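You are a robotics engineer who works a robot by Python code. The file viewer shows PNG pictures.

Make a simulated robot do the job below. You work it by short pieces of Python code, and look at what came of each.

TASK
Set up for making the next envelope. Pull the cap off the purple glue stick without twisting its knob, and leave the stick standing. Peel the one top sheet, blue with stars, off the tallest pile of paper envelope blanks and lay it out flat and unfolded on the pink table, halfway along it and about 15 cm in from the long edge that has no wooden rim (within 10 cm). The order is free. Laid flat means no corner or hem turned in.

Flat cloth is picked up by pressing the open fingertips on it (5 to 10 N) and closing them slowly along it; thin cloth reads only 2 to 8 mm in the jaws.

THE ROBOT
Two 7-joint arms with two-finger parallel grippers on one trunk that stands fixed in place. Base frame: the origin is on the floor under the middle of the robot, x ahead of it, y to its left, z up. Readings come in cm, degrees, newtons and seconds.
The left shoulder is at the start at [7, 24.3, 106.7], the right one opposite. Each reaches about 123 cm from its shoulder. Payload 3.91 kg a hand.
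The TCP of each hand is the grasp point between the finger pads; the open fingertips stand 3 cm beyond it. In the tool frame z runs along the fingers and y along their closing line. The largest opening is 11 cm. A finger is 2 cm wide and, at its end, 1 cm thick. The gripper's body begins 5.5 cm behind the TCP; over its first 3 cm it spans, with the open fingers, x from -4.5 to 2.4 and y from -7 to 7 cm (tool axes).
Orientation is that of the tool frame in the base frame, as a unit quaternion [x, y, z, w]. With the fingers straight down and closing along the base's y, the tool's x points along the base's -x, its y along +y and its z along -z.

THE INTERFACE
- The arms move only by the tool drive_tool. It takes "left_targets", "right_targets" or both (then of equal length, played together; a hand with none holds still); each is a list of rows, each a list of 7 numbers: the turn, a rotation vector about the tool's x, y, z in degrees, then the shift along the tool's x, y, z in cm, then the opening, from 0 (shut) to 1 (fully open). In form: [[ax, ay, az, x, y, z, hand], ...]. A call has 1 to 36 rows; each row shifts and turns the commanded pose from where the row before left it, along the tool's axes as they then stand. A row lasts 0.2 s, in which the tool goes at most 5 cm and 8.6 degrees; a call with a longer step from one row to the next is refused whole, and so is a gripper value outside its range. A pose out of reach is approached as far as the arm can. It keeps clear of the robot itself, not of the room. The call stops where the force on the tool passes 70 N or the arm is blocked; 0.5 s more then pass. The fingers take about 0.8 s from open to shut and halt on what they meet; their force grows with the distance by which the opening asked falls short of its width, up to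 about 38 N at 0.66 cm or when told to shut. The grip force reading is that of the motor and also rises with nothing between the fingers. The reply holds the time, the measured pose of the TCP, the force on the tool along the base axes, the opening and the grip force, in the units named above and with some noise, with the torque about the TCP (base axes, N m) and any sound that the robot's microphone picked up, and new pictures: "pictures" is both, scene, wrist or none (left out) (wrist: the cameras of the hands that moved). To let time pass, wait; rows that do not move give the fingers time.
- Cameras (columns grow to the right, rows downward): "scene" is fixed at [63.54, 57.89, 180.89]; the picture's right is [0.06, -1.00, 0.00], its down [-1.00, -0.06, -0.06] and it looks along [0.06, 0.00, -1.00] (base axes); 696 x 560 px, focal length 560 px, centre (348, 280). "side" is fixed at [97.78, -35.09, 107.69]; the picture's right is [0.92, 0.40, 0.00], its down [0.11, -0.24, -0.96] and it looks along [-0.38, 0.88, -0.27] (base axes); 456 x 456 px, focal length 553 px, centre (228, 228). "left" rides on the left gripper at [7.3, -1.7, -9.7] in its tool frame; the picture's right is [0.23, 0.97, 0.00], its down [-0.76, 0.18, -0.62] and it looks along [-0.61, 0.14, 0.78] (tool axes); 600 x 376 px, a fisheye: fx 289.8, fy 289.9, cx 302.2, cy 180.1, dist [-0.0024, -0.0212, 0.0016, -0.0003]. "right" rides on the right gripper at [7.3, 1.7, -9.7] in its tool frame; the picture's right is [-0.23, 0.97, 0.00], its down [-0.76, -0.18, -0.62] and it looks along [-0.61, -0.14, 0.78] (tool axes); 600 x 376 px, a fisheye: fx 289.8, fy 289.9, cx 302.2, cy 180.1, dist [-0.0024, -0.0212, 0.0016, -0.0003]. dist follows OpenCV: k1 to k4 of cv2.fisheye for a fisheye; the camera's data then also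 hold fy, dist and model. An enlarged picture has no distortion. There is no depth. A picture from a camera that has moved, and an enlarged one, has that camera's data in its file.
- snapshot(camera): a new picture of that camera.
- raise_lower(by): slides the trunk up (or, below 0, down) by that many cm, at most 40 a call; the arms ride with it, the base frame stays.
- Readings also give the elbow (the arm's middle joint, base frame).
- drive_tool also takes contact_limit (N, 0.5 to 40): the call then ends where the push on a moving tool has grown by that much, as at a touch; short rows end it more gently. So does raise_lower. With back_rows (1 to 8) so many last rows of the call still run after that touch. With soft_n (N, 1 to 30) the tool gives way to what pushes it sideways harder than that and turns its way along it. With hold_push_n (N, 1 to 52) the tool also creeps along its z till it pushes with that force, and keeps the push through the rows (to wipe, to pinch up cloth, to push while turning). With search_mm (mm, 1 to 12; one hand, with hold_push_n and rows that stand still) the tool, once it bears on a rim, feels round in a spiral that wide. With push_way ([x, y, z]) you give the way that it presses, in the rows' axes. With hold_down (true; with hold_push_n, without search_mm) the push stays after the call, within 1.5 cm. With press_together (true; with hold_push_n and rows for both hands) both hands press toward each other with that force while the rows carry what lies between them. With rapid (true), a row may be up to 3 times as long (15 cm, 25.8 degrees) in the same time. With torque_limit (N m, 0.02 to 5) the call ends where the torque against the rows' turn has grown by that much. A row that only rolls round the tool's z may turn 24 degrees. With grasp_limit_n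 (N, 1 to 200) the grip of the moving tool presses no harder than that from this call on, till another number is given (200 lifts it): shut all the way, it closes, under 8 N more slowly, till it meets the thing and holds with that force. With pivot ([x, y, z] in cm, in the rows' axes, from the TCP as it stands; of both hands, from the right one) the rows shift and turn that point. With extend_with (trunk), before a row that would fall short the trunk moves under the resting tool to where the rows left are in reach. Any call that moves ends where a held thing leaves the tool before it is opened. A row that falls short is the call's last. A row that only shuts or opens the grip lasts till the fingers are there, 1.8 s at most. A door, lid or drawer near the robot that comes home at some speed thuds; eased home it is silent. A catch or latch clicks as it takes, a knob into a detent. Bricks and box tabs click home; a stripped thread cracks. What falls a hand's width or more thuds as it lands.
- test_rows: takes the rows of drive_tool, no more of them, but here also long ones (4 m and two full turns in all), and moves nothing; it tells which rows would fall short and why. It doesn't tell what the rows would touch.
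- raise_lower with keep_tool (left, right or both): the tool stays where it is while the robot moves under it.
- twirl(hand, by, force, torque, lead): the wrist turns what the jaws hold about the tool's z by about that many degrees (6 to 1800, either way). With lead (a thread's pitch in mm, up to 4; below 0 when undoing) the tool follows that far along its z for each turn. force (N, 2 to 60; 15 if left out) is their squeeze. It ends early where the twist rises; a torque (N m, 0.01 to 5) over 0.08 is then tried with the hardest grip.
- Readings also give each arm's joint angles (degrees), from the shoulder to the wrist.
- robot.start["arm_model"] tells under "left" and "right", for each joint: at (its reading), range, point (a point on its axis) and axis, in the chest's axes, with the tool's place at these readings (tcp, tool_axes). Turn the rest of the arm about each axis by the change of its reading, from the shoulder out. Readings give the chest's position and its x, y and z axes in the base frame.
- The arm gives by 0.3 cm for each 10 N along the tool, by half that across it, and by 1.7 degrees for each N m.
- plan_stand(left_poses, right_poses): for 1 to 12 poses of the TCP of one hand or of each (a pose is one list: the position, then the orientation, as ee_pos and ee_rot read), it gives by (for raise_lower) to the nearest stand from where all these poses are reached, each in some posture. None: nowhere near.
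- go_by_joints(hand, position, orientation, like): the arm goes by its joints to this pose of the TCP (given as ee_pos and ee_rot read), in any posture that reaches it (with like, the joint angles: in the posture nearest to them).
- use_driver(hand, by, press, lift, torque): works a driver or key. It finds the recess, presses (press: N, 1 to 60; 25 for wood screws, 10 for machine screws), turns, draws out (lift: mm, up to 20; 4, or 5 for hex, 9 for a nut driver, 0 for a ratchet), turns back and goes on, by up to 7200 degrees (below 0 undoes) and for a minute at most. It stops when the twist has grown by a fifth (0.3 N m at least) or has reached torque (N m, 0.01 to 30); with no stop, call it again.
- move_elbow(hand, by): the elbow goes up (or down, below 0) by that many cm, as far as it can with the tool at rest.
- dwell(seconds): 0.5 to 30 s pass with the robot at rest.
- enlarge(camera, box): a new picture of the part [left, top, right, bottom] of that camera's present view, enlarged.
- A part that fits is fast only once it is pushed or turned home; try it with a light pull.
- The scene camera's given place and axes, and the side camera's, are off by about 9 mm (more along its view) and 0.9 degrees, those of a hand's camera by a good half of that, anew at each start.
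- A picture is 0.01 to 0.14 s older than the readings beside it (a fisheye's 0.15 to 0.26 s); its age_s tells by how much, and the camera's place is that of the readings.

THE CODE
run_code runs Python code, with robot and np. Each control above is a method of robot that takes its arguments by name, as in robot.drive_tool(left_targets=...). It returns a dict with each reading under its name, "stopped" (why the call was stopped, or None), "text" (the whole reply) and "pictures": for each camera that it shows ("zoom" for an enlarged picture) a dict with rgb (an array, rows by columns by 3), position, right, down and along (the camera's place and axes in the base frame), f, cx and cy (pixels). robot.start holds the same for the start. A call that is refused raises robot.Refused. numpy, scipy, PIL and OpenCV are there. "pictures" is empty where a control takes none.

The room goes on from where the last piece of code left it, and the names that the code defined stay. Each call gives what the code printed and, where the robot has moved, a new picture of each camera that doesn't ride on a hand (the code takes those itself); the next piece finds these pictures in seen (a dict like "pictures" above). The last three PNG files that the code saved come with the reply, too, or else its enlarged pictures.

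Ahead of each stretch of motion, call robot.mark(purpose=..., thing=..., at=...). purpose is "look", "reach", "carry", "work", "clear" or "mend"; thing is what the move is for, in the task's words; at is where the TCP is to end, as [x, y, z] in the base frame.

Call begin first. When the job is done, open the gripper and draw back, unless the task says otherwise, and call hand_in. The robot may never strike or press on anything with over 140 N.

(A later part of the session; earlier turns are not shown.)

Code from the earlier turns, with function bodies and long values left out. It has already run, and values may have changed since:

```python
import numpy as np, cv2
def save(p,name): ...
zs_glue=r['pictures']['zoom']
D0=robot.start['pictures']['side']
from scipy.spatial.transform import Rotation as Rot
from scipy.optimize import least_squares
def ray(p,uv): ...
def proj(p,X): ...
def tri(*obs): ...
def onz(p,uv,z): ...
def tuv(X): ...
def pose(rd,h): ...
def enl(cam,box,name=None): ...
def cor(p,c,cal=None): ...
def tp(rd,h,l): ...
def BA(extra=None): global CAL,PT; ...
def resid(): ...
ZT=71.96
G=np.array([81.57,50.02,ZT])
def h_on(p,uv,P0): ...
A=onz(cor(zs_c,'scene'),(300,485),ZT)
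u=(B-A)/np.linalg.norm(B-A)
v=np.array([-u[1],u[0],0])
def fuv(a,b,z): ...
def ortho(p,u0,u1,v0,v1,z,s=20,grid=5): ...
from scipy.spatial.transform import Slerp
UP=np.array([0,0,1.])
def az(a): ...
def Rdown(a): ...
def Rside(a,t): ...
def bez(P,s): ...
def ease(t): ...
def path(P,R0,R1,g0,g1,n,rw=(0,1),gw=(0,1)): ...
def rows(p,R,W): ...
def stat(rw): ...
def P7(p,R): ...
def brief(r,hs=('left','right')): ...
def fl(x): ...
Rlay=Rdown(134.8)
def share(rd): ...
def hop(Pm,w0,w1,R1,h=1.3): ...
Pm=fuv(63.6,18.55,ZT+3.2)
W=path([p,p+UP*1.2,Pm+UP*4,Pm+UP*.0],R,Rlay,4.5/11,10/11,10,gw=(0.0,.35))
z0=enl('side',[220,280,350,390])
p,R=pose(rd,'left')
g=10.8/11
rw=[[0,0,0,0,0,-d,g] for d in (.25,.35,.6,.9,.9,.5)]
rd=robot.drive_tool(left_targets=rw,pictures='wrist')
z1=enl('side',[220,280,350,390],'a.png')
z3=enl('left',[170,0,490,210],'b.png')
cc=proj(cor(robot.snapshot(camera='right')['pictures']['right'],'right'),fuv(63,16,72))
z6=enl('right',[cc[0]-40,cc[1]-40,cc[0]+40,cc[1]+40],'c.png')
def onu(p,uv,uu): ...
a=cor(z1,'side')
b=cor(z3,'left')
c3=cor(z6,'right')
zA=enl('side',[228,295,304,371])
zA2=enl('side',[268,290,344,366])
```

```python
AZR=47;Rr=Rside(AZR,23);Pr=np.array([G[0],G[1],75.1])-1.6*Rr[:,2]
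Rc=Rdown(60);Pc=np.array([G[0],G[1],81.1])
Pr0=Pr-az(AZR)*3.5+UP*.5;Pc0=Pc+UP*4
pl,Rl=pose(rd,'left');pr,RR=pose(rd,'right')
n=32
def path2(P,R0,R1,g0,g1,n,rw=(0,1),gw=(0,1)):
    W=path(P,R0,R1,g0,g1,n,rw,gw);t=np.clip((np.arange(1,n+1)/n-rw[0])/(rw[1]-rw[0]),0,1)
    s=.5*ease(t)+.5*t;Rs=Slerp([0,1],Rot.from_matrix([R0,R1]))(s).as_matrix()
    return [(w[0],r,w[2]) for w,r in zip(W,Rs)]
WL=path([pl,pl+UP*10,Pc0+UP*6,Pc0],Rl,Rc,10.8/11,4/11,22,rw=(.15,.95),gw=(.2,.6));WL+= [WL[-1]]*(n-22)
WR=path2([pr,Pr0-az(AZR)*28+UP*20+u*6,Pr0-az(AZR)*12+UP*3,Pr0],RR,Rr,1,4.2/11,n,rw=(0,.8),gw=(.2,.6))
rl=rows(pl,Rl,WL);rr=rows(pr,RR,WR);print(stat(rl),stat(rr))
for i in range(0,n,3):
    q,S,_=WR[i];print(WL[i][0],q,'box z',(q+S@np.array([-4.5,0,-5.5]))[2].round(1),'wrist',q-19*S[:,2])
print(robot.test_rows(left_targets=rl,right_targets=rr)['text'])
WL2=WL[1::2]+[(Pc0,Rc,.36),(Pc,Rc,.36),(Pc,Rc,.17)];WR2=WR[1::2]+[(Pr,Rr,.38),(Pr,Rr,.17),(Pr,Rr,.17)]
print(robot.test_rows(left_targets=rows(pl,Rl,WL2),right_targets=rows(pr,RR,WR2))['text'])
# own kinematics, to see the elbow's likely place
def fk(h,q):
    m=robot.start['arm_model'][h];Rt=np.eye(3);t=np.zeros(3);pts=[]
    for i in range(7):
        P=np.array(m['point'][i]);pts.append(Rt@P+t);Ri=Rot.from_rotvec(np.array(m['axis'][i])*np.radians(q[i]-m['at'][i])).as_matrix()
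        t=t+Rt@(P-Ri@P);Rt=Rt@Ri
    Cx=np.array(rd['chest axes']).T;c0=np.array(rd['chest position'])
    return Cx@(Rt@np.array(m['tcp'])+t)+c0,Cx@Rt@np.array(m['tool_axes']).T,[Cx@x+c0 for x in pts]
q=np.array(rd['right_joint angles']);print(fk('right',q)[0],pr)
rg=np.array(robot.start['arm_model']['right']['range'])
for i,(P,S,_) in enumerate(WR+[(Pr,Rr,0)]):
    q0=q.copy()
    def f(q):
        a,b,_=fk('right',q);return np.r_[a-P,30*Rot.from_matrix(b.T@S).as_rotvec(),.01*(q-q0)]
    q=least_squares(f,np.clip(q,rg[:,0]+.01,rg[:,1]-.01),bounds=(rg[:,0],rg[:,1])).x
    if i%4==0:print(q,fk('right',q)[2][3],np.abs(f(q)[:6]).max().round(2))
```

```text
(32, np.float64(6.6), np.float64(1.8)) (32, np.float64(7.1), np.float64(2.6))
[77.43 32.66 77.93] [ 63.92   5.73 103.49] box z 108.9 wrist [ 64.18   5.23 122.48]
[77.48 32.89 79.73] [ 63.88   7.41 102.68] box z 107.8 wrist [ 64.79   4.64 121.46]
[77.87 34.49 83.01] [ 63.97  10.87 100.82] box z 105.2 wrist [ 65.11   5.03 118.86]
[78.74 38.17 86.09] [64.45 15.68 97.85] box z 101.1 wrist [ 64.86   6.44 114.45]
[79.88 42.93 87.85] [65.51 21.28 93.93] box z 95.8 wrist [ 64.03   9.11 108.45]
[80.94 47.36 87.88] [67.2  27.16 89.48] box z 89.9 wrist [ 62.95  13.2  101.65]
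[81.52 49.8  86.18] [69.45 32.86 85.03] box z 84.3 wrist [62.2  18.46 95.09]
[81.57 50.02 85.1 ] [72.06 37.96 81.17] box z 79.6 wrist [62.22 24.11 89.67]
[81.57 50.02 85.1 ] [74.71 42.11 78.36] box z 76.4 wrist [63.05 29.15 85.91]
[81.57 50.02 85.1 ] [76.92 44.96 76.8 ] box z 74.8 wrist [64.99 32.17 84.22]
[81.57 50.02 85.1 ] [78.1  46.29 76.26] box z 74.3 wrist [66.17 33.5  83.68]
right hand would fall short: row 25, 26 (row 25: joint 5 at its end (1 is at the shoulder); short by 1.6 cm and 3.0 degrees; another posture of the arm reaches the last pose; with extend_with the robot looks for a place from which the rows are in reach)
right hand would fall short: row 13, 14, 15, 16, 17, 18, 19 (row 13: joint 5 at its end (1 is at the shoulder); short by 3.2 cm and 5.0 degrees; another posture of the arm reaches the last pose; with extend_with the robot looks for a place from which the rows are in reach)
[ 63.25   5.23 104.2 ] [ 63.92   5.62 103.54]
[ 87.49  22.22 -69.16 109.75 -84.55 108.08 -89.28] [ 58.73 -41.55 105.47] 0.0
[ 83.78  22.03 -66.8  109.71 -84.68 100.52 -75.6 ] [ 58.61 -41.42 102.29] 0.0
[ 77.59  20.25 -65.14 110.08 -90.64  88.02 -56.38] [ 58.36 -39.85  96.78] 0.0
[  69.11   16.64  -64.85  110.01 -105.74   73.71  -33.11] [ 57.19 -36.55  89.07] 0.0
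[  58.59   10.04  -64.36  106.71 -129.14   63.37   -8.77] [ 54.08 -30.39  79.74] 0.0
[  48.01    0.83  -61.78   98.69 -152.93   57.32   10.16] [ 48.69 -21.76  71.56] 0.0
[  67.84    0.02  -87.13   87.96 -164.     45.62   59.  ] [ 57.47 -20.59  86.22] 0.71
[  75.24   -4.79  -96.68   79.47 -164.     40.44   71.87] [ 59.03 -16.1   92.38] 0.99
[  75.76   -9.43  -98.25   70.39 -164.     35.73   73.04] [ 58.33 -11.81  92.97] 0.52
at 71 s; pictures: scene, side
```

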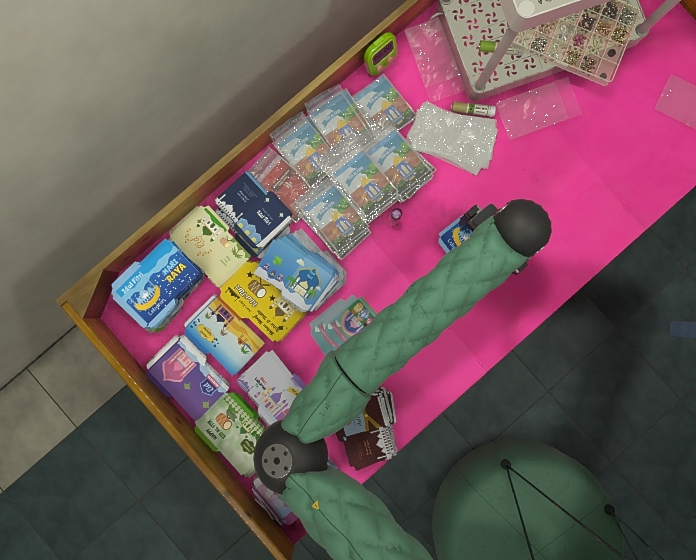

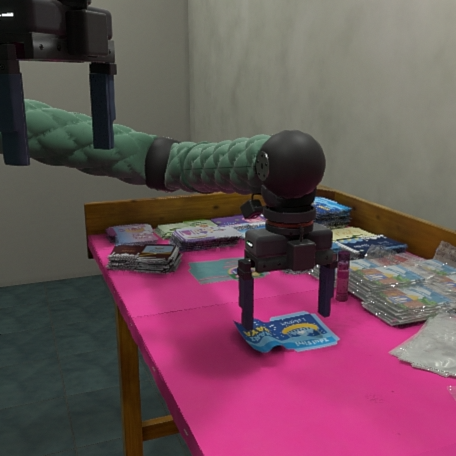

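```python
def ik(h,P,S,q0,ez):
    def f(q):
        a,b,pts=fk(h,q);return np.r_[a-P,30*Rot.from_matrix(b.T@S).as_rotvec(),pts[3][2]-ez]
    s=least_squares(f,q0);return s.x,s.cost
qs=np.array([75,-9,-98,70,-164,35,73.])
for a_ in (25,35,47,60):
    for t_ in (23,30,38):
        S=Rside(a_,t_);P=np.array([G[0],G[1],75.1])-1.6*S[:,2]
        print(a_,t_,[np.round(ik('right',P,S,qs,ez)[0][[1,4,5]]).tolist() for ez in (90,97,104)])
```

```text
25 23 [[-15.0, -174.0, 59.0], [-16.0, -166.0, 58.0], [-20.0, -159.0, 55.0]]
25 30 [[-15.0, -165.0, 60.0], [-16.0, -157.0, 57.0], [-19.0, -150.0, 53.0]]
25 38 [[-16.0, -157.0, 63.0], [-17.0, -147.0, 59.0], [-19.0, -138.0, 53.0]]
35 23 [[-12.0, -172.0, 49.0], [-13.0, -167.0, 48.0], [-17.0, -163.0, 45.0]]
35 30 [[-12.0, -162.0, 52.0], [-14.0, -156.0, 48.0], [-16.0, -152.0, 44.0]]
35 38 [[-14.0, -152.0, 55.0], [-14.0, -145.0, 51.0], [-17.0, -138.0, 45.0]]
47 23 [[-9.0, -166.0, 37.0], [-10.0, -167.0, 35.0], [-14.0, -168.0, 32.0]]
47 30 [[-10.0, -154.0, 41.0], [-11.0, -152.0, 36.0], [-14.0, -151.0, 32.0]]
47 38 [[-11.0, -144.0, 47.0], [-12.0, -138.0, 41.0], [-14.0, -133.0, 34.0]]
60 23 [[-7.0, -151.0, 23.0], [-8.0, -159.0, 19.0], [-12.0, -175.0, 17.0]]
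60 30 [[-8.0, -137.0, 30.0], [-9.0, -137.0, 24.0], [-12.0, -143.0, 18.0]]
60 38 [[-10.0, -129.0, 39.0], [-10.0, -122.0, 32.0], [-12.0, -118.0, 24.0]]
at 71 s; pictures: none, as the robot has not moved
```

```python
AZR=53;Rr=Rside(AZR,28);Pr=np.array([G[0],G[1],75.15])-1.6*Rr[:,2]
Rc=Rside(62,102);Pc=np.array([G[0],G[1],79.1])-2.0*Rc[:,2]
Pr0=Pr-az(AZR)*3.5+UP*.7;Pc0=Pc+UP*3.5
n=30
WL=path([pl,pl+UP*10,Pc0+UP*6,Pc0],Rl,Rc,10.8/11,4/11,22,rw=(.15,.95),gw=(.2,.6));WL+= [WL[-1]]*(n-22)
WR=path2([pr,Pr0-az(AZR)*22+UP*20+u*6,Pr0-az(AZR)*10+UP*4,Pr0],RR,Rr,1,4.0/11,n,rw=(0,.85),gw=(.2,.6))
rl=rows(pl,Rl,WL);rr=rows(pr,RR,WR);print(stat(rl),stat(rr))
for i in range(0,n,3):
    q,S,_=WR[i];print(WL[i][0],q,'box z',(q+S@np.array([-4.5,0,-5.5]))[2].round(1),'tip',tuv(q+S@np.array([-1,0,3])))
print(robot.test_rows(left_targets=rl,right_targets=rr)['text'])
WL2=WL+[(Pc0,Rc,.36),(Pc0,Rc,.36),(Pc,Rc,.36),(Pc,Rc,.17)];WR2=WR+[((Pr+Pr0)/2,Rr,.36),(Pr,Rr,.36),(Pr,Rr,.17),(Pr,Rr,.17)]
print(robot.test_rows(left_targets=rows(pl,Rl,WL2),right_targets=rows(pr,RR,WR2))['text'])
for y in(-3,3): print([tuv(Pr+Rr@np.array([x,y,3])) for x in(-1,1)])
zs=cor(zs_glue,'scene')
for uv,z in [((135,365),72.3),((350,185),72.3),((372,207),72.3),((437,178),72.5),((158,428),72.3),((128,312),74.3),((352,127),74.3)]: print(uv,tuv(onz(zs,uv,z)))
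```

```text
(30, np.float64(6.5), np.float64(1.8)) (30, np.float64(6.8), np.float64(2.7))
[77.43 32.66 77.93] [ 63.96   5.75 103.49] box z 108.9 tip [ 74.01  -9.25 100.48]
[77.49 32.9  79.75] [ 64.52   7.6  102.76] box z 107.9 tip [72.89 -7.53 99.71]
[77.9  34.58 83.02] [ 65.66  11.44 101.03] box z 105.5 tip [70.7  -3.94 97.97]
[78.83 38.39 85.98] [67.2  16.73 98.16] box z 101.6 tip [67.74  1.05 95.15]
[80.02 43.26 87.54] [68.98 22.83 94.22] box z 96.4 tip [64.43  6.86 91.32]
[81.11 47.73 87.41] [70.88 29.06 89.6 ] box z 90.5 tip [61.23 12.9  86.86]
[81.71 50.16 85.64] [72.88 34.87 84.91] box z 84.7 tip [58.51 18.7  82.35]
[81.77 50.39 84.56] [74.94 39.83 80.88] box z 79.9 tip [56.51 23.87 78.47]
[81.77 50.39 84.56] [76.91 43.55 78.12] box z 76.8 tip [55.35 28.02 75.82]
[81.77 50.39 84.56] [78.31 45.68 76.82] box z 75.4 tip [54.83 30.54 74.53]
every row is in reach
every row is in reach
[array([51.29, 34.08, 73.61]), array([51.15, 35.01, 75.38])]
[array([57.23, 34.94, 73.61]), array([57.09, 35.87, 75.38])]
(135, 365) [50.18 36.35 72.3 ]
(350, 185) [57.55 36.22 72.3 ]
(372, 207) [57.6 35.4 72.3]
(437, 178) [59.34 34.85 72.5 ]
(158, 428) [49.54 34.71 72.3 ]
(128, 312) [50.68 37.31 74.3 ]
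(352, 127) [58.17 37.14 74.3 ]
at 71 s; pictures: scene, side
```

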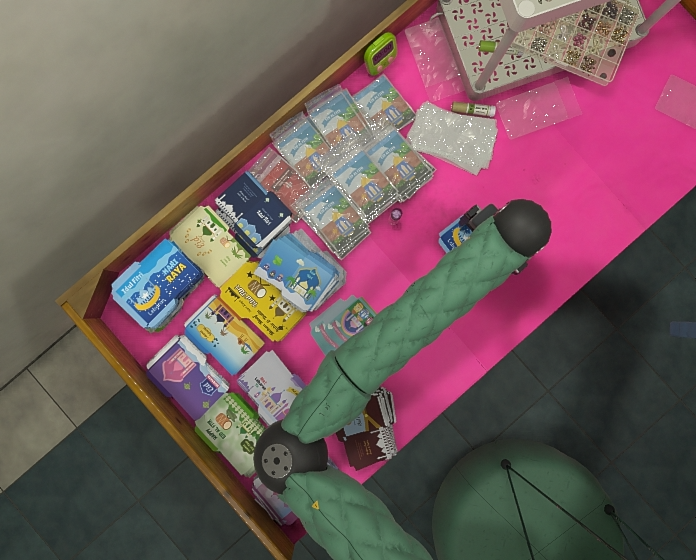

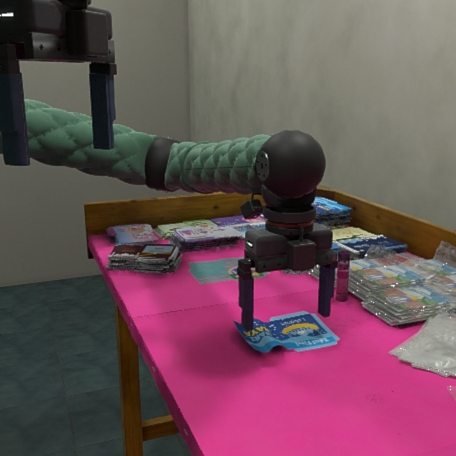

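```python
robot.mark(purpose='reach',thing='purple glue stick',at=fl(Pr))
rd=robot.drive_tool(left_targets=rl,right_targets=rr,pictures='wrist');brief(rd)
def look_g():
    global zL,zR,zD
    zL=enl('left',[215,50,385,220]);zR=enl('right',[215,60,385,230]);zD=enl('side',[293,220,393,320])
    ims=[]
    for z,cn in((zL,'left'),(zR,'right'),(zD,'side')):
        im=z['rgb'].copy()
        for h in (ZT,77.36,80.15):
            for t in range(0,360,20):
                x,y=proj(cor(z,cn),np.array([G[0],G[1],h])+.975*az(t));cv2.circle(im,(int(round(x)),int(round(y))),1,(0,255,0),-1)
        ims.append(im)
    save(np.hstack(ims[:2]),'a.png');save(ims[2],'b.png')
look_g()
```

```text
t 77.9 stopped None
left [81.94 50.4  84.62] uv [54.36 34.28 84.62] z [-0.099, -0.186, -0.978] xaz 62.3 F [0.3, -0.3, 0.0] T [-0.01, -0.02, -0.02] w 4.15 gf 0.1 q [65.0, 58.5, -55.8, 86.2, 88.0, -101.9, -93.1] el [35.79, 68.97, 95.41]
right [78.53 45.92 76.71] uv [55.13 28.71 76.71] z [0.527, 0.706, -0.473] xaz 53.4 F [0.1, -1.0, -0.8] T [-0.01, 0.02, -0.04] w 4.0 gf 0.0 q [54.1, -7.2, -68.2, 78.8, -156.6, 46.4, 27.2] el [51.04, -14.02, 76.82]
at 78 s; pictures: scene, side, a.png, b.png
```

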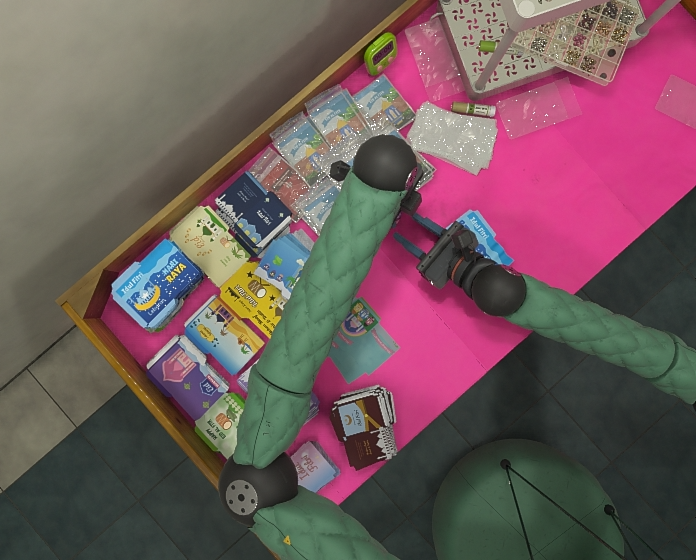

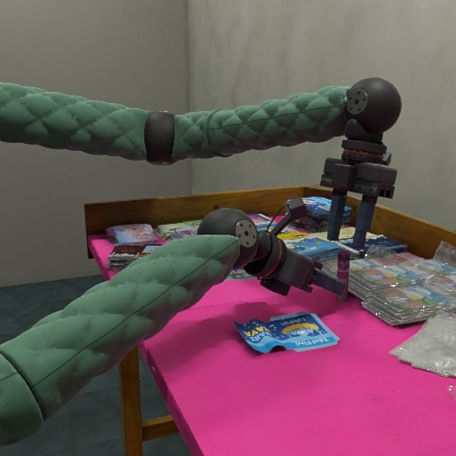

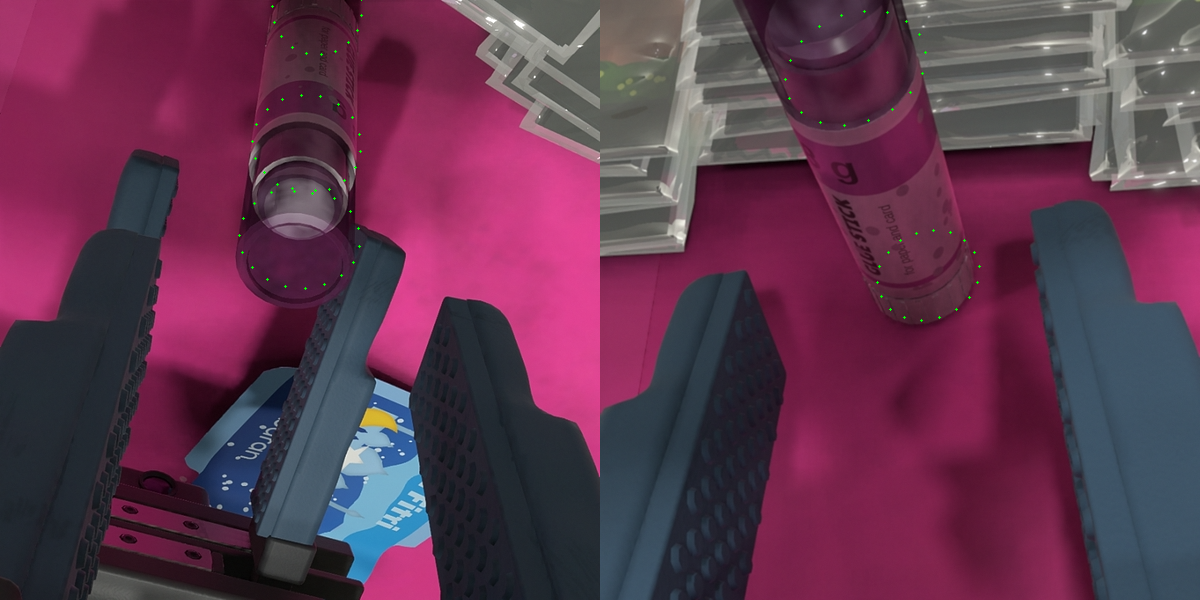

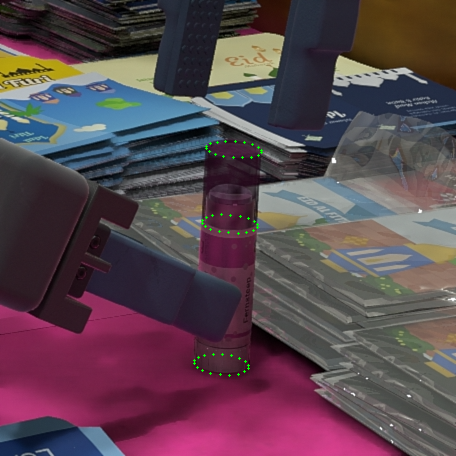

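```python
G=G-.06*u-.1*v
Pr=np.array([G[0],G[1],75.15])-1.6*Rr[:,2];Pc=np.array([G[0],G[1],79.15])-2.0*Rc[:,2]
pl,Rl=pose(rd,'left');pr,RR=pose(rd,'right')
WL=path([pl,Pc+UP*2,Pc],Rl,Rc,4/11,3.2/11,8,gw=(.4,1));WR=path([pr,Pr-az(AZR)*1.8+UP*.1,Pr],RR,Rr,4/11,3.2/11,8,gw=(.4,1))
rd=robot.drive_tool(left_targets=rows(pl,Rl,WL),right_targets=rows(pr,RR,WR));brief(rd);print(Pc,Pr)
look_g()
```

```text
t 80.2 stopped None
left [81.5  50.45 81.21] uv [54.01 34.01 81.21] z [-0.098, -0.185, -0.978] xaz 61.5 F [0.2, 0.6, -0.4] T [-0.01, 0.0, 0.03] w 3.15 gf 0.0 q [62.4, 58.8, -56.0, 86.5, 87.1, -99.2, -94.2] el [35.04, 68.69, 94.29]
right [80.59 48.9  75.94] uv [54.47 32.27 75.94] z [0.534, 0.706, -0.465] xaz 53.1 F [-0.6, -0.5, -0.2] T [0.02, 0.0, -0.02] w 3.12 gf 0.0 q [55.0, -10.8, -68.0, 71.7, -156.7, 43.0, 26.2] el [51.01, -10.81, 77.6]
[81.65 50.36 81.11] [80.61 48.86 75.9 ]
at 80 s; pictures: scene, side, a.png, b.png
```

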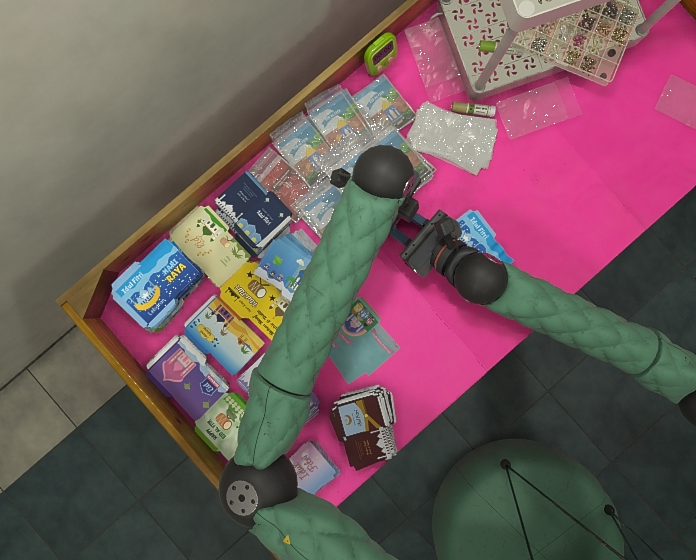

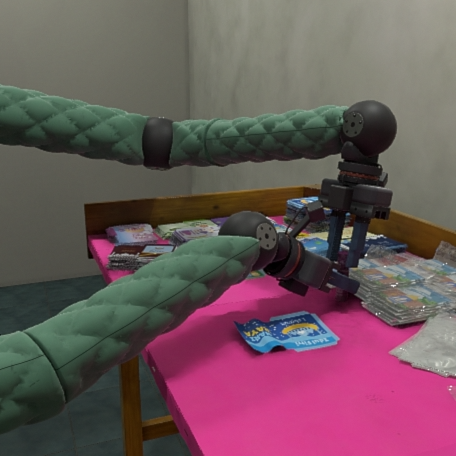

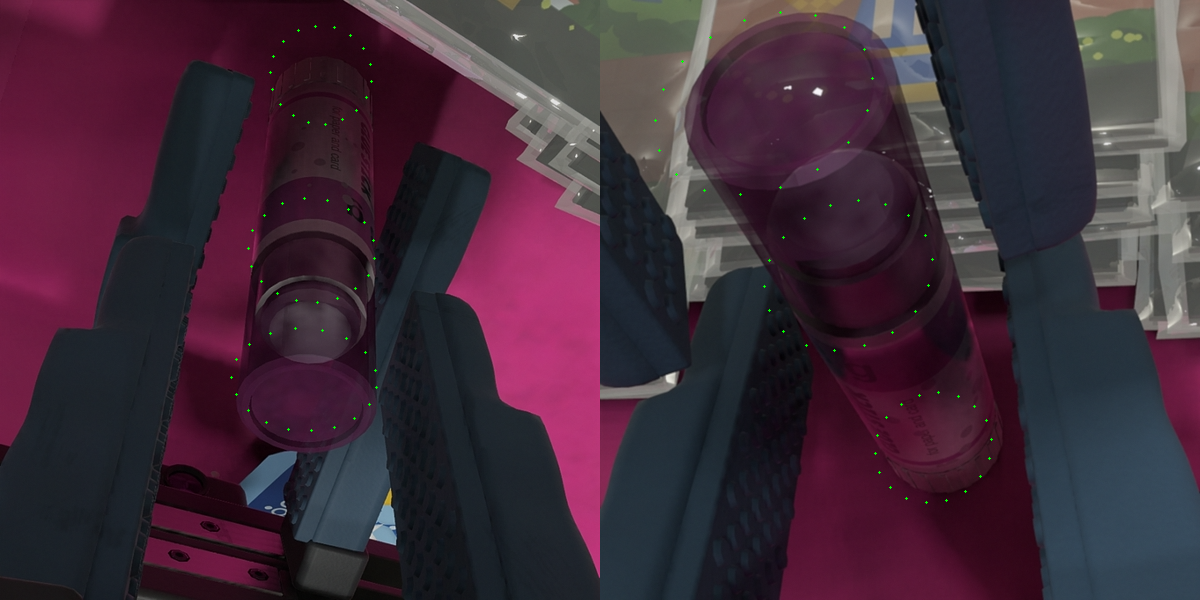

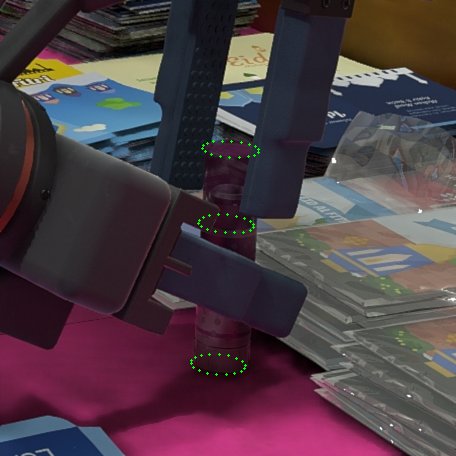

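```python
rr=[[0,0,0,0,.09,0,2.85/11],[0,0,0,0,.08,0,2.5/11],[0,0,0,0,0,0,2.15/11],[0,0,0,0,0,0,1.8/11],[0,0,0,0,0,0,0]]+[[0]*7]*5
rl=[[0,0,0,-.08,.09,0,3.2/11],[0,0,0,-.08,.09,0,3.2/11],[0,0,0,0,0,0,2.85/11],[0,0,0,0,0,0,2.5/11],[0,0,0,0,0,0,2.15/11],[0,0,0,0,0,0,1.8/11]]+[[0]*7]*4
rd=robot.drive_tool(left_targets=rl,right_targets=rr,grasp_limit_n=25);brief(rd);print(rd.get('left_mean force'),rd.get('right_mean force'))
look_g();PLg,RLg=pose(rd,'left');PRg,RRg=pose(rd,'right')
```

```text
t 82.9 stopped None
left [81.46 50.14 81.16] uv [54.2  33.76 81.16] z [-0.093, -0.183, -0.979] xaz 61.6 F [2.0, -1.5, 0.7] T [-0.04, -0.02, 0.01] w 1.8 gf 22.6 q [62.4, 58.6, -56.0, 86.6, 86.8, -99.2, -94.0] el [35.03, 68.92, 94.03]
right [80.61 48.85 75.91] uv [54.52 32.25 75.91] z [0.535, 0.703, -0.469] xaz 53.2 F [-1.0, 1.1, 0.9] T [-0.04, -0.04, 0.06] w 1.83 gf 22.1 q [55.2, -10.9, -68.0, 71.7, -156.3, 43.3, 26.0] el [50.92, -10.57, 77.9]
[1.36, -0.74, 0.13] [-1.44, 0.77, 0.11]
at 83 s; pictures: scene, side, a.png, b.png
```

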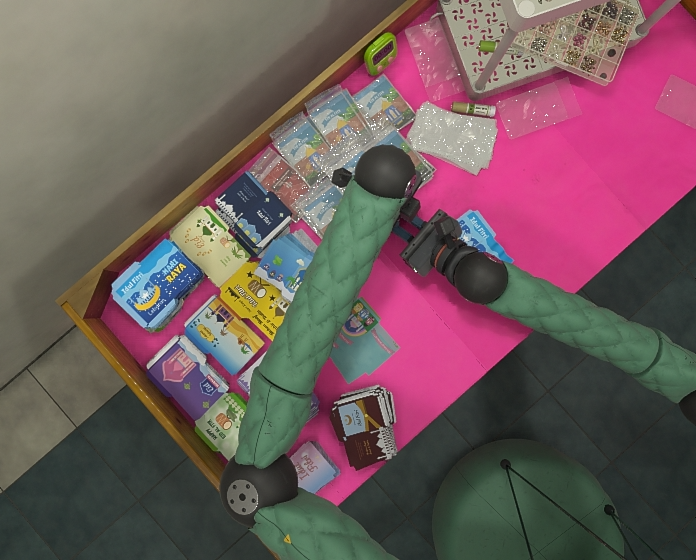

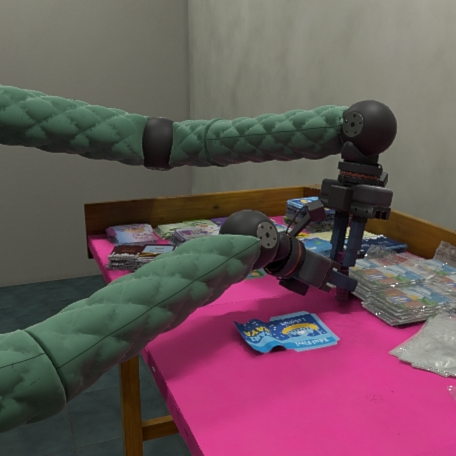

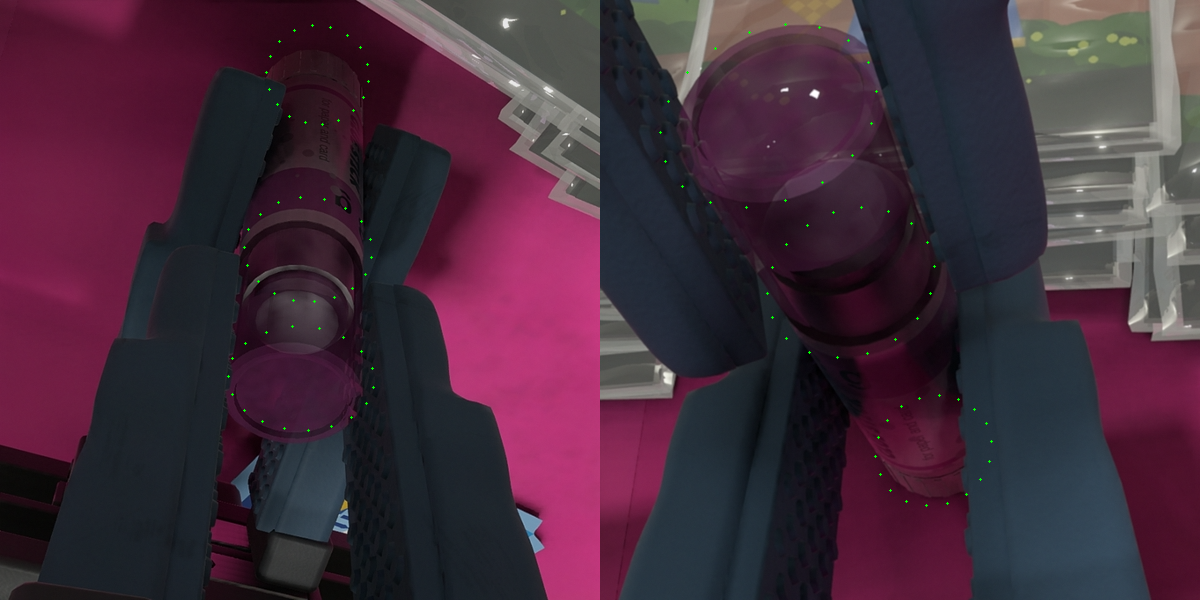

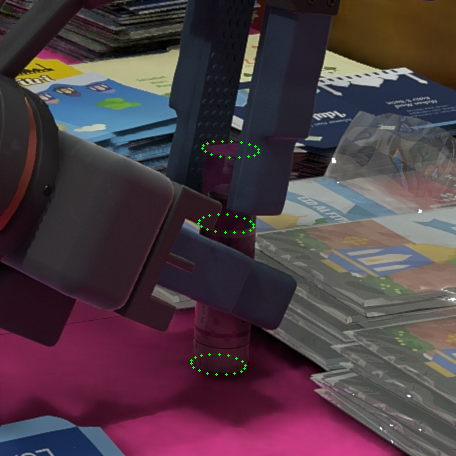

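```python
robot.mark(purpose='work',thing='cap of the purple glue stick',at=fl(PLg+UP*3.6))
d=Rc.T@UP
rl=[[0,0,0,*fl(d*s),0] for s in (.1,.2,.25,.3,.3,.35,.4,.45,.5,.45,.3)]
rd=robot.drive_tool(left_targets=rl);brief(rd);print(rd['text'][-400:])
look_g()
```

```text
t 85.5 stopped None
left [81.43 50.17 84.86] uv [54.16 33.76 84.86] z [-0.093, -0.183, -0.979] xaz 61.6 F [-0.1, 0.6, -0.6] T [0.0, 0.02, -0.03] w 1.8 gf 22.2 q [64.4, 58.7, -55.0, 87.1, 87.7, -102.0, -93.1] el [35.69, 68.95, 95.34]
right [80.64 48.81 75.91] uv [54.57 32.24 75.91] z [0.532, 0.705, -0.469] xaz 52.9 F [0.0, 0.4, 0.0] T [0.01, 0.02, -0.02] w 1.83 gf 21.8 q [55.2, -10.8, -68.0, 71.7, -156.3, 43.2, 26.1] el [50.75, -10.65, 77.83]
heard: pop
.01, 0.02, -0.02]
right_width: 1.83
right_grip_force: 21.8
right_joint angles: [55.2, -10.8, -68.0, 71.7, -156.3, 43.2, 26.1]
right_elbow: [50.75, -10.65, 77.83]
left joints allow a turn about the tool's z of: [70.0, -260.0]
trunk travel left (down, up): [-51.1, 42.9]
chest position: [0.92, 0.6, 106.46]
chest axes: [[1.0, -0.0001, -0.0098], [0.0, 1.0, -0.0059], [0.0098, 0.0059, 0.9999]]
heard: pop
at 85 s; pictures: scene, side, a.png, b.png
```

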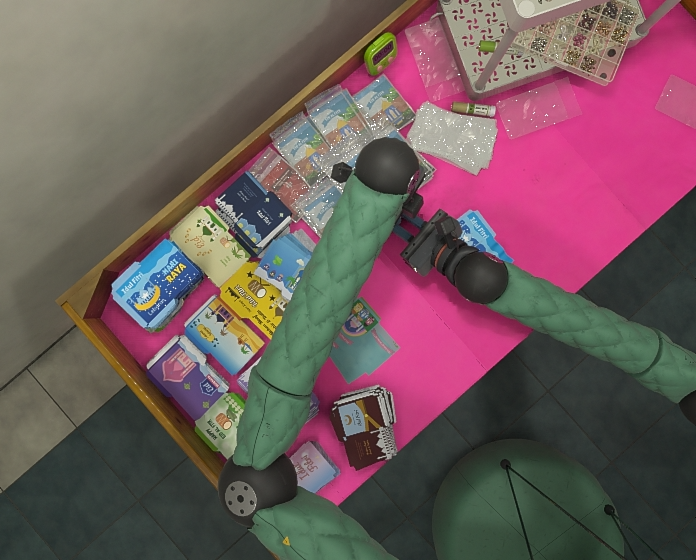

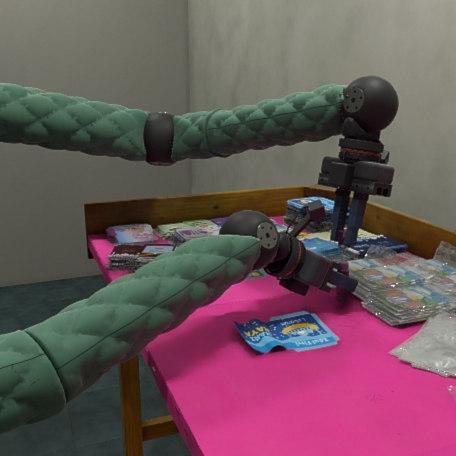

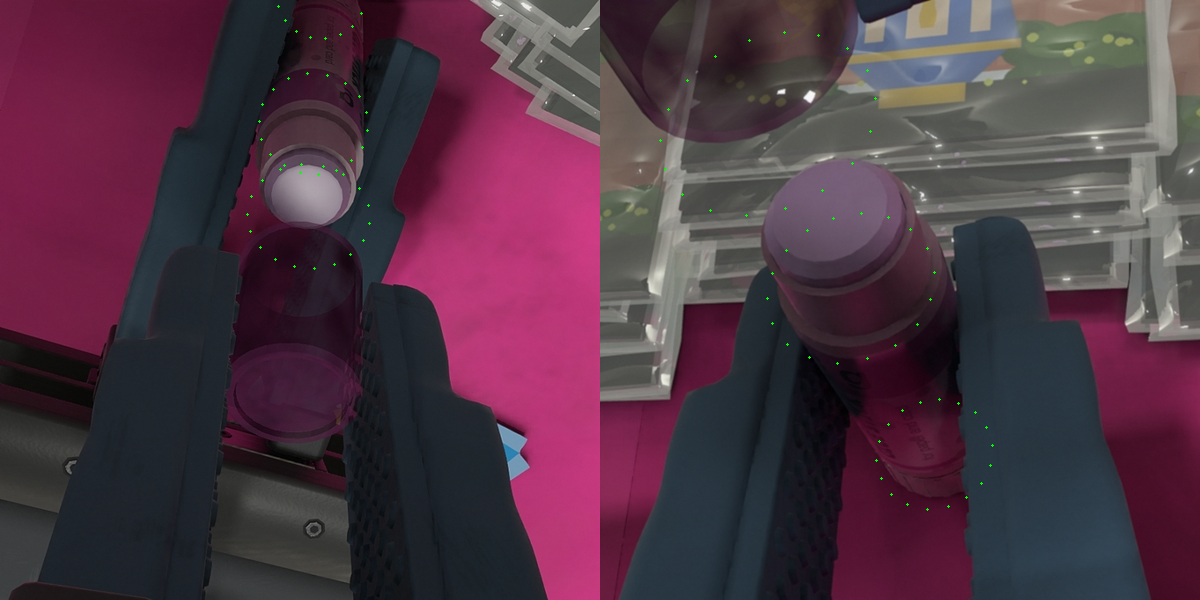

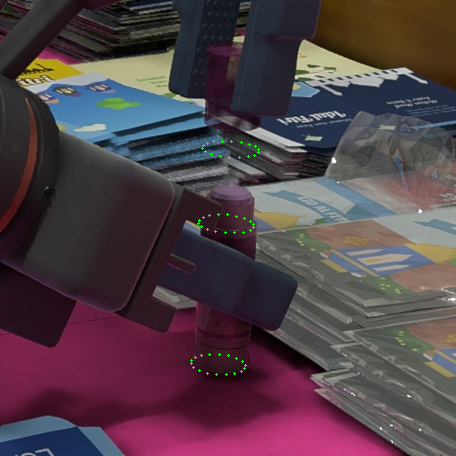

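```python
pl,Rl=pose(rd,'left');pr,RR=pose(rd,'right')
Prest=np.array([62,10,99.]);Rrest=Rside(60,50)
robot.mark(purpose='clear',thing='purple glue stick',at=fl(Prest))
rd=robot.drive_tool(right_targets=[[0,0,0,0,0,0,w/11] for w in (2.0,2.4,3.0,3.6)]);brief(rd,['right'])
pl,Rl=pose(rd,'left');pr,RR=pose(rd,'right')
Pset=fuv(45.3,27.5,ZT+3.8)
n=20
WR=path([pr,pr-az(AZR)*9+UP*2,Prest+az(70)*14-UP*8,Prest],RR,Rrest,3.6/11,1,n,rw=(.25,1),gw=(.35,.9))
WL=[(pl,Rl,0)]*3+path([pl,pl-u*5+UP*1,Pset+UP*9,Pset+UP*.7],Rl,RLg,0,0,n-3)
rl=rows(pl,Rl,WL);rr=rows(pr,RR,WR);print(stat(rl),stat(rr))
t=robot.test_rows(left_targets=rl,right_targets=rr)['text'];print(t)
look_g()
```

```text
t 86.7 stopped None
right [80.75 48.89 76.09] uv [54.59 32.37 76.09] z [0.536, 0.705, -0.465] xaz 53.3 F [0.8, -0.1, 0.1] T [-0.04, 0.01, -0.03] w 3.61 gf 0.1 q [55.6, -10.6, -68.5, 71.7, -156.5, 42.8, 26.8] el [51.08, -11.04, 78.03]
(20, np.float64(0.0), np.float64(1.5)) (20, np.float64(2.4), np.float64(3.8))
every row is in reach
at 87 s; pictures: scene, side, a.png, b.png
```

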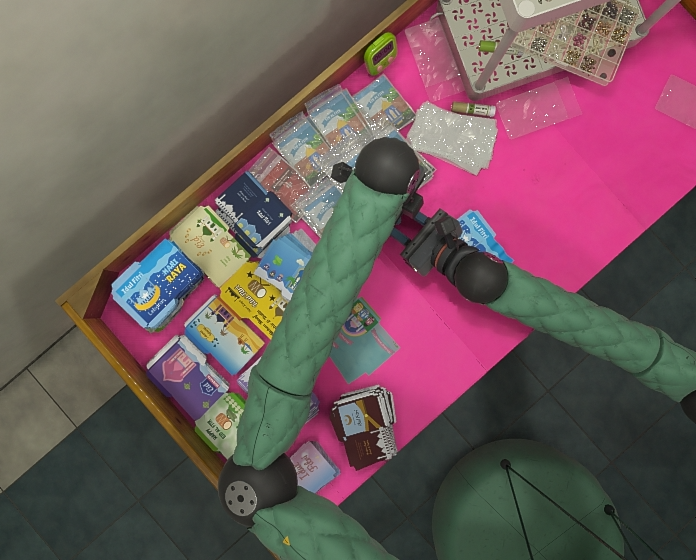

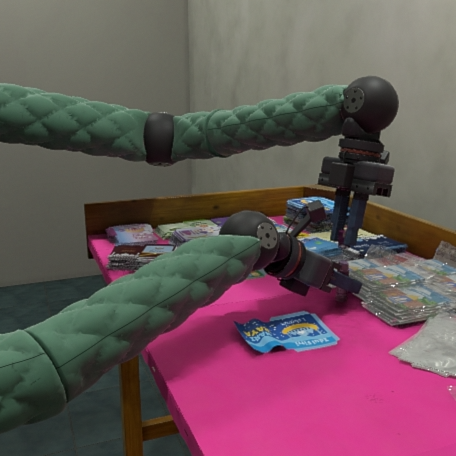

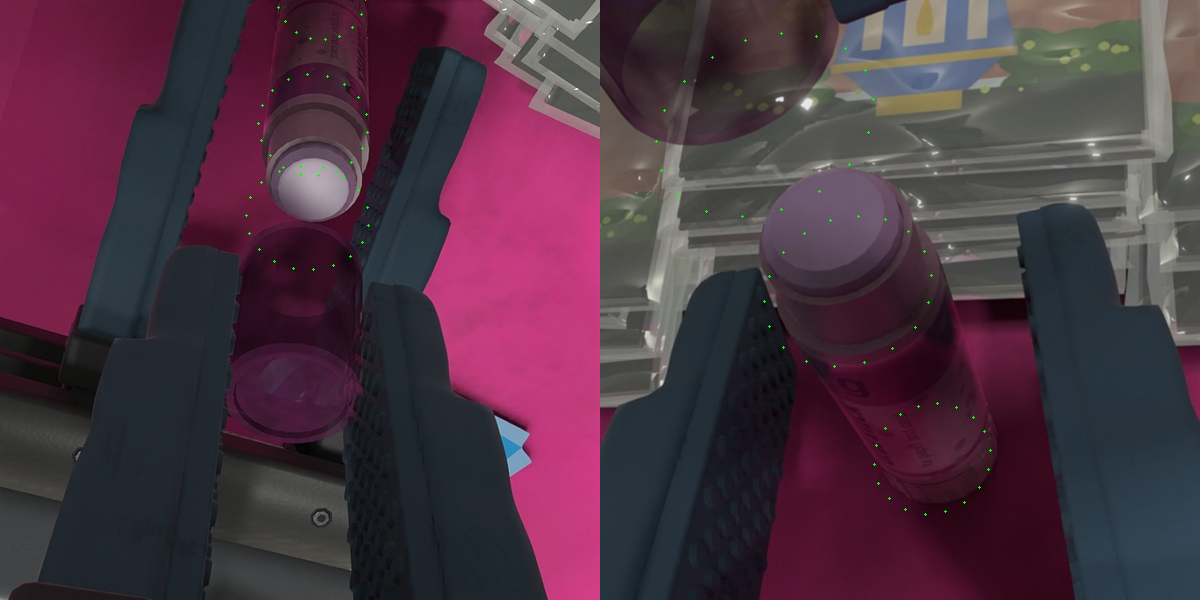

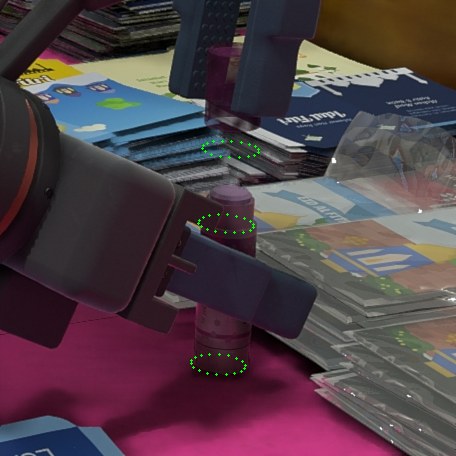

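```python
robot.mark(purpose='carry',thing='cap of the purple glue stick',at=fl(Pset))
rd=robot.drive_tool(left_targets=rl,right_targets=rr);brief(rd)
p,R=pose(rd,'left');q=np.array([p[0],p[1],Pset[2]])
if rd['stopped'] is None:
    hs=np.arange(p[2]-q[2]-.2,-.5,-.14)
    rd=robot.drive_tool(left_targets=rows(p,R,[(q+UP*h,R,0) for h in hs]),contact_limit=2);brief(rd,['left'])
cc=proj(cor(D0,'side'),Pset);z1=enl('side',[cc[0]-45,cc[1]-55,cc[0]+65,cc[1]+45],'a.png');z2=enl('left',[215,50,385,220],'b.png')
```

```text
t 90.9 stopped None
left [70.84 52.02 76.38] uv [45.39 27.55 76.38] z [-0.093, -0.183, -0.979] xaz 61.6 F [0.4, 0.2, 0.6] T [-0.01, -0.02, 0.0] w 1.8 gf 22.1 q [53.3, 70.1, -55.8, 100.1, 89.8, -91.0, -92.0] el [25.37, 74.15, 95.52]
right [61.81  9.88 98.73] uv [68.91 -8.56 98.73] z [0.317, 0.555, -0.769] xaz 59.5 F [-0.3, 0.4, 0.4] T [0.0, -0.01, 0.03] w 11.01 gf 0.0 q [65.9, 24.3, -55.4, 126.3, -116.2, 87.0, 28.4] el [54.03, -43.88, 87.7]
t 92.8 stopped stopped in row 7 (left hand): the force on the tool changed by as much as was asked; the commanded pose now lies on the row's line, as far along as the tool got
left [70.75 52.03 75.72] uv [45.31 27.49 75.72] z [-0.093, -0.183, -0.979] xaz 61.6 F [0.0, 0.6, 0.1] T [0.01, -0.01, -0.02] w 1.8 gf 22.0 q [52.8, 69.9, -55.9, 100.0, 89.5, -90.6, -92.1] el [25.47, 74.28, 95.48]
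at 93 s; pictures: scene, side, a.png, b.png
```

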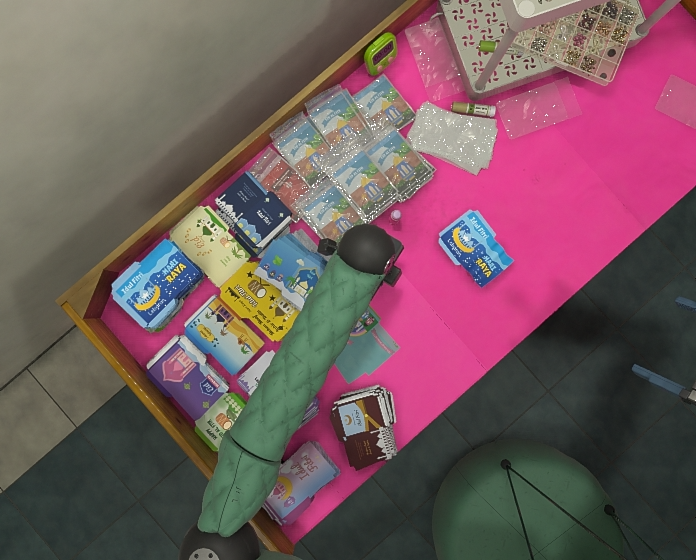

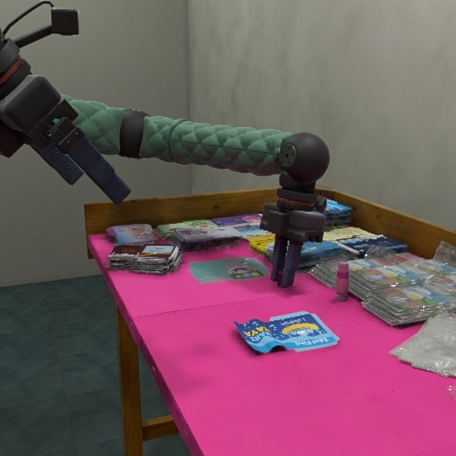

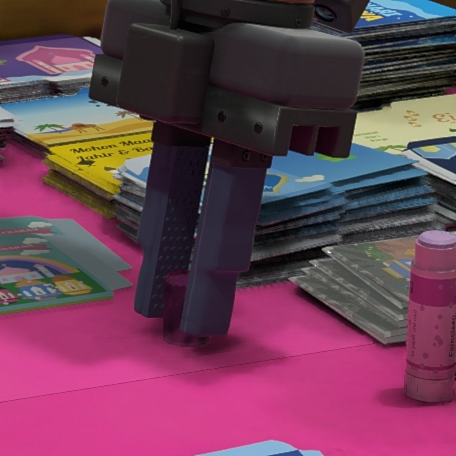

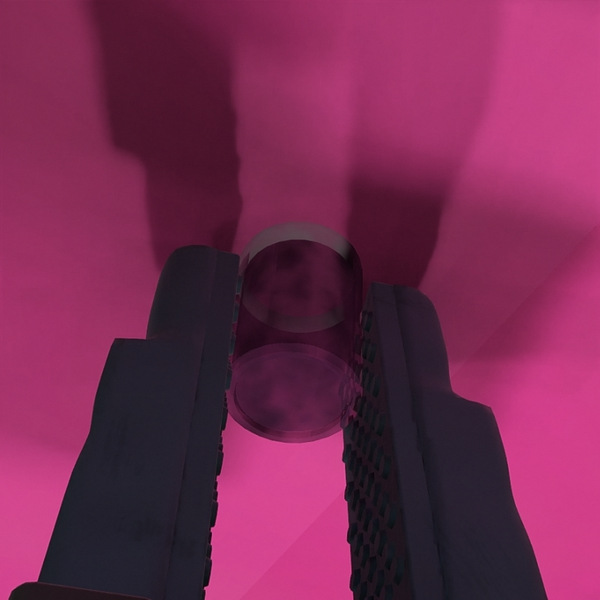

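```python
zS=enl('scene',[418,200,534,294],'a.png'); zA=enl('side',[228,295,304,371]); zA2=enl('side',[268,290,344,366]); save(np.hstack([zA['rgb'],zA2['rgb']]),'b.png')
save(ortho(cor(zS,'scene'),54,72,10,28,72.5,36,1),'c.png')
```

```text
at 93 s; pictures: a.png, b.png, c.png
```

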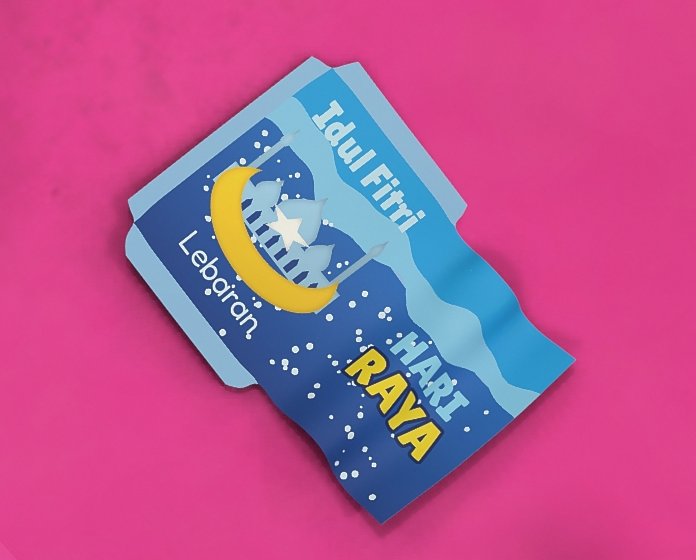

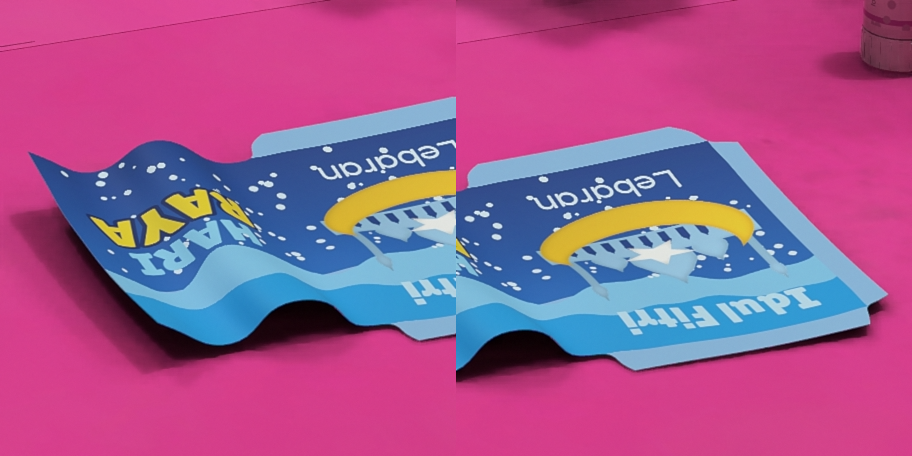

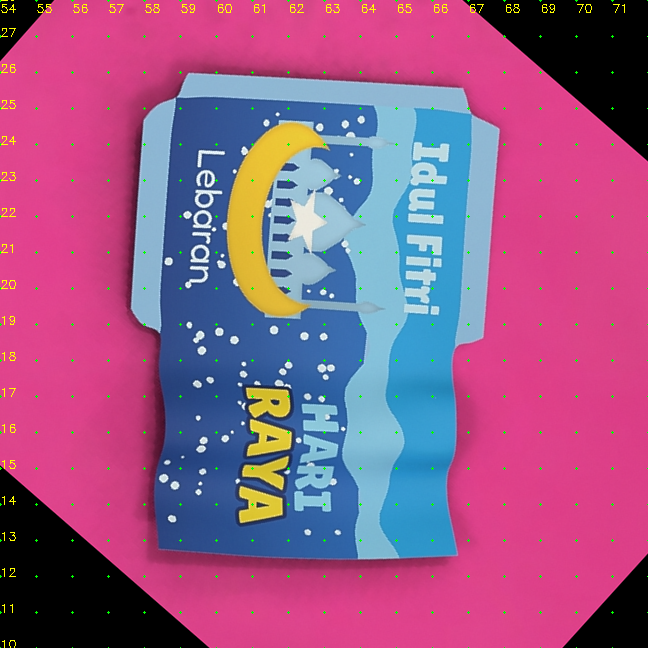

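```python
a=cor(zA,'side');a2=cor(zA2,'side');s5=cor(zS,'scene')
for n,o in dict(cornerL=[(a,(28,152)),(s5,(382,526))],cornerR=[(a,(157,322)),(s5,(576,359))],dot=[(a,(65,173)),(s5,(372,497))],Abase=[(a,(90,218)),(s5,(421,461))],dot2=[(a,(111,257)),(s5,(467,430))],dot3=[(a,(125,274)),(s5,(487,412))],
  dotR=[(a,(177,269)),(s5,(454,379))],two=[(a,(161,166)),(s5,(346,429))],dotC=[(a,(173,178)),(s5,(364,416))],d4=[(a,(281,196)),(s5,(295,371))],d5=[(a,(281,207)),(s5,(310,367))],d6=[(a,(311,226)),(s5,(329,317))],d8=[(a,(331,247)),(s5,(364,293))],
  flapR=[(a2,(179,371)),(s5,(467,206))],flapL=[(a,(262,133)),(s5,(224,385))],star=[(a2,(196,255)),(s5,(289,229))],endL=[(a2,(282,142)),(s5,(127,199))],endR=[(a2,(432,292)),(s5,(312,56))],flapL2=[(a2,(215,127)),(s5,(124,255))],flapR2=[(a2,(414,323)),(s5,(359,62))]).items():
    X,e=tri(*o);print(n,tuv(X),e)
```

```text
cornerL [58.2  12.83 73.4 ] [0.02, 0.02]
cornerR [66.56 12.62 72.98] [0.03, 0.03]
dot [58.67 13.64 72.92] [0.01, 0.01]
Abase [60.69 13.45 72.68] [0.0, 0.0]
dot2 [62.51 13.21 72.55] [0.01, 0.01]
dot3 [63.38 13.2  72.53] [0.01, 0.01]
dotR [63.31 14.61 72.37] [0.07, 0.07]
two [59.46 15.83 73.08] [0.01, 0.01]
dotC [60.19 15.79 73.09] [0.02, 0.02]
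d4 [59.86 18.52 72.  ] [0.32, 0.32]
d5 [60.32 18.29 71.96] [0.32, 0.32]
d6 [61.71 18.79 71.99] [0.02, 0.02]
d8 [63.07 18.64 72.1 ] [0.02, 0.02]
flapR [67.56 18.56 71.88] [0.01, 0.01]
flapL [57.56 19.44 72.55] [0.0, 0.0]
star [62.64 21.74 71.92] [0.07, 0.07]
endL [59.16 25.99 72.73] [0.02, 0.02]
endR [66.92 25.54 72.26] [0.01, 0.01]
flapL2 [57.88 24.73 72.82] [0.02, 0.02]
flapR2 [67.97 24.39 72.18] [0.0, 0.0]
at 93 s; pictures: none, as the robot has not moved
```

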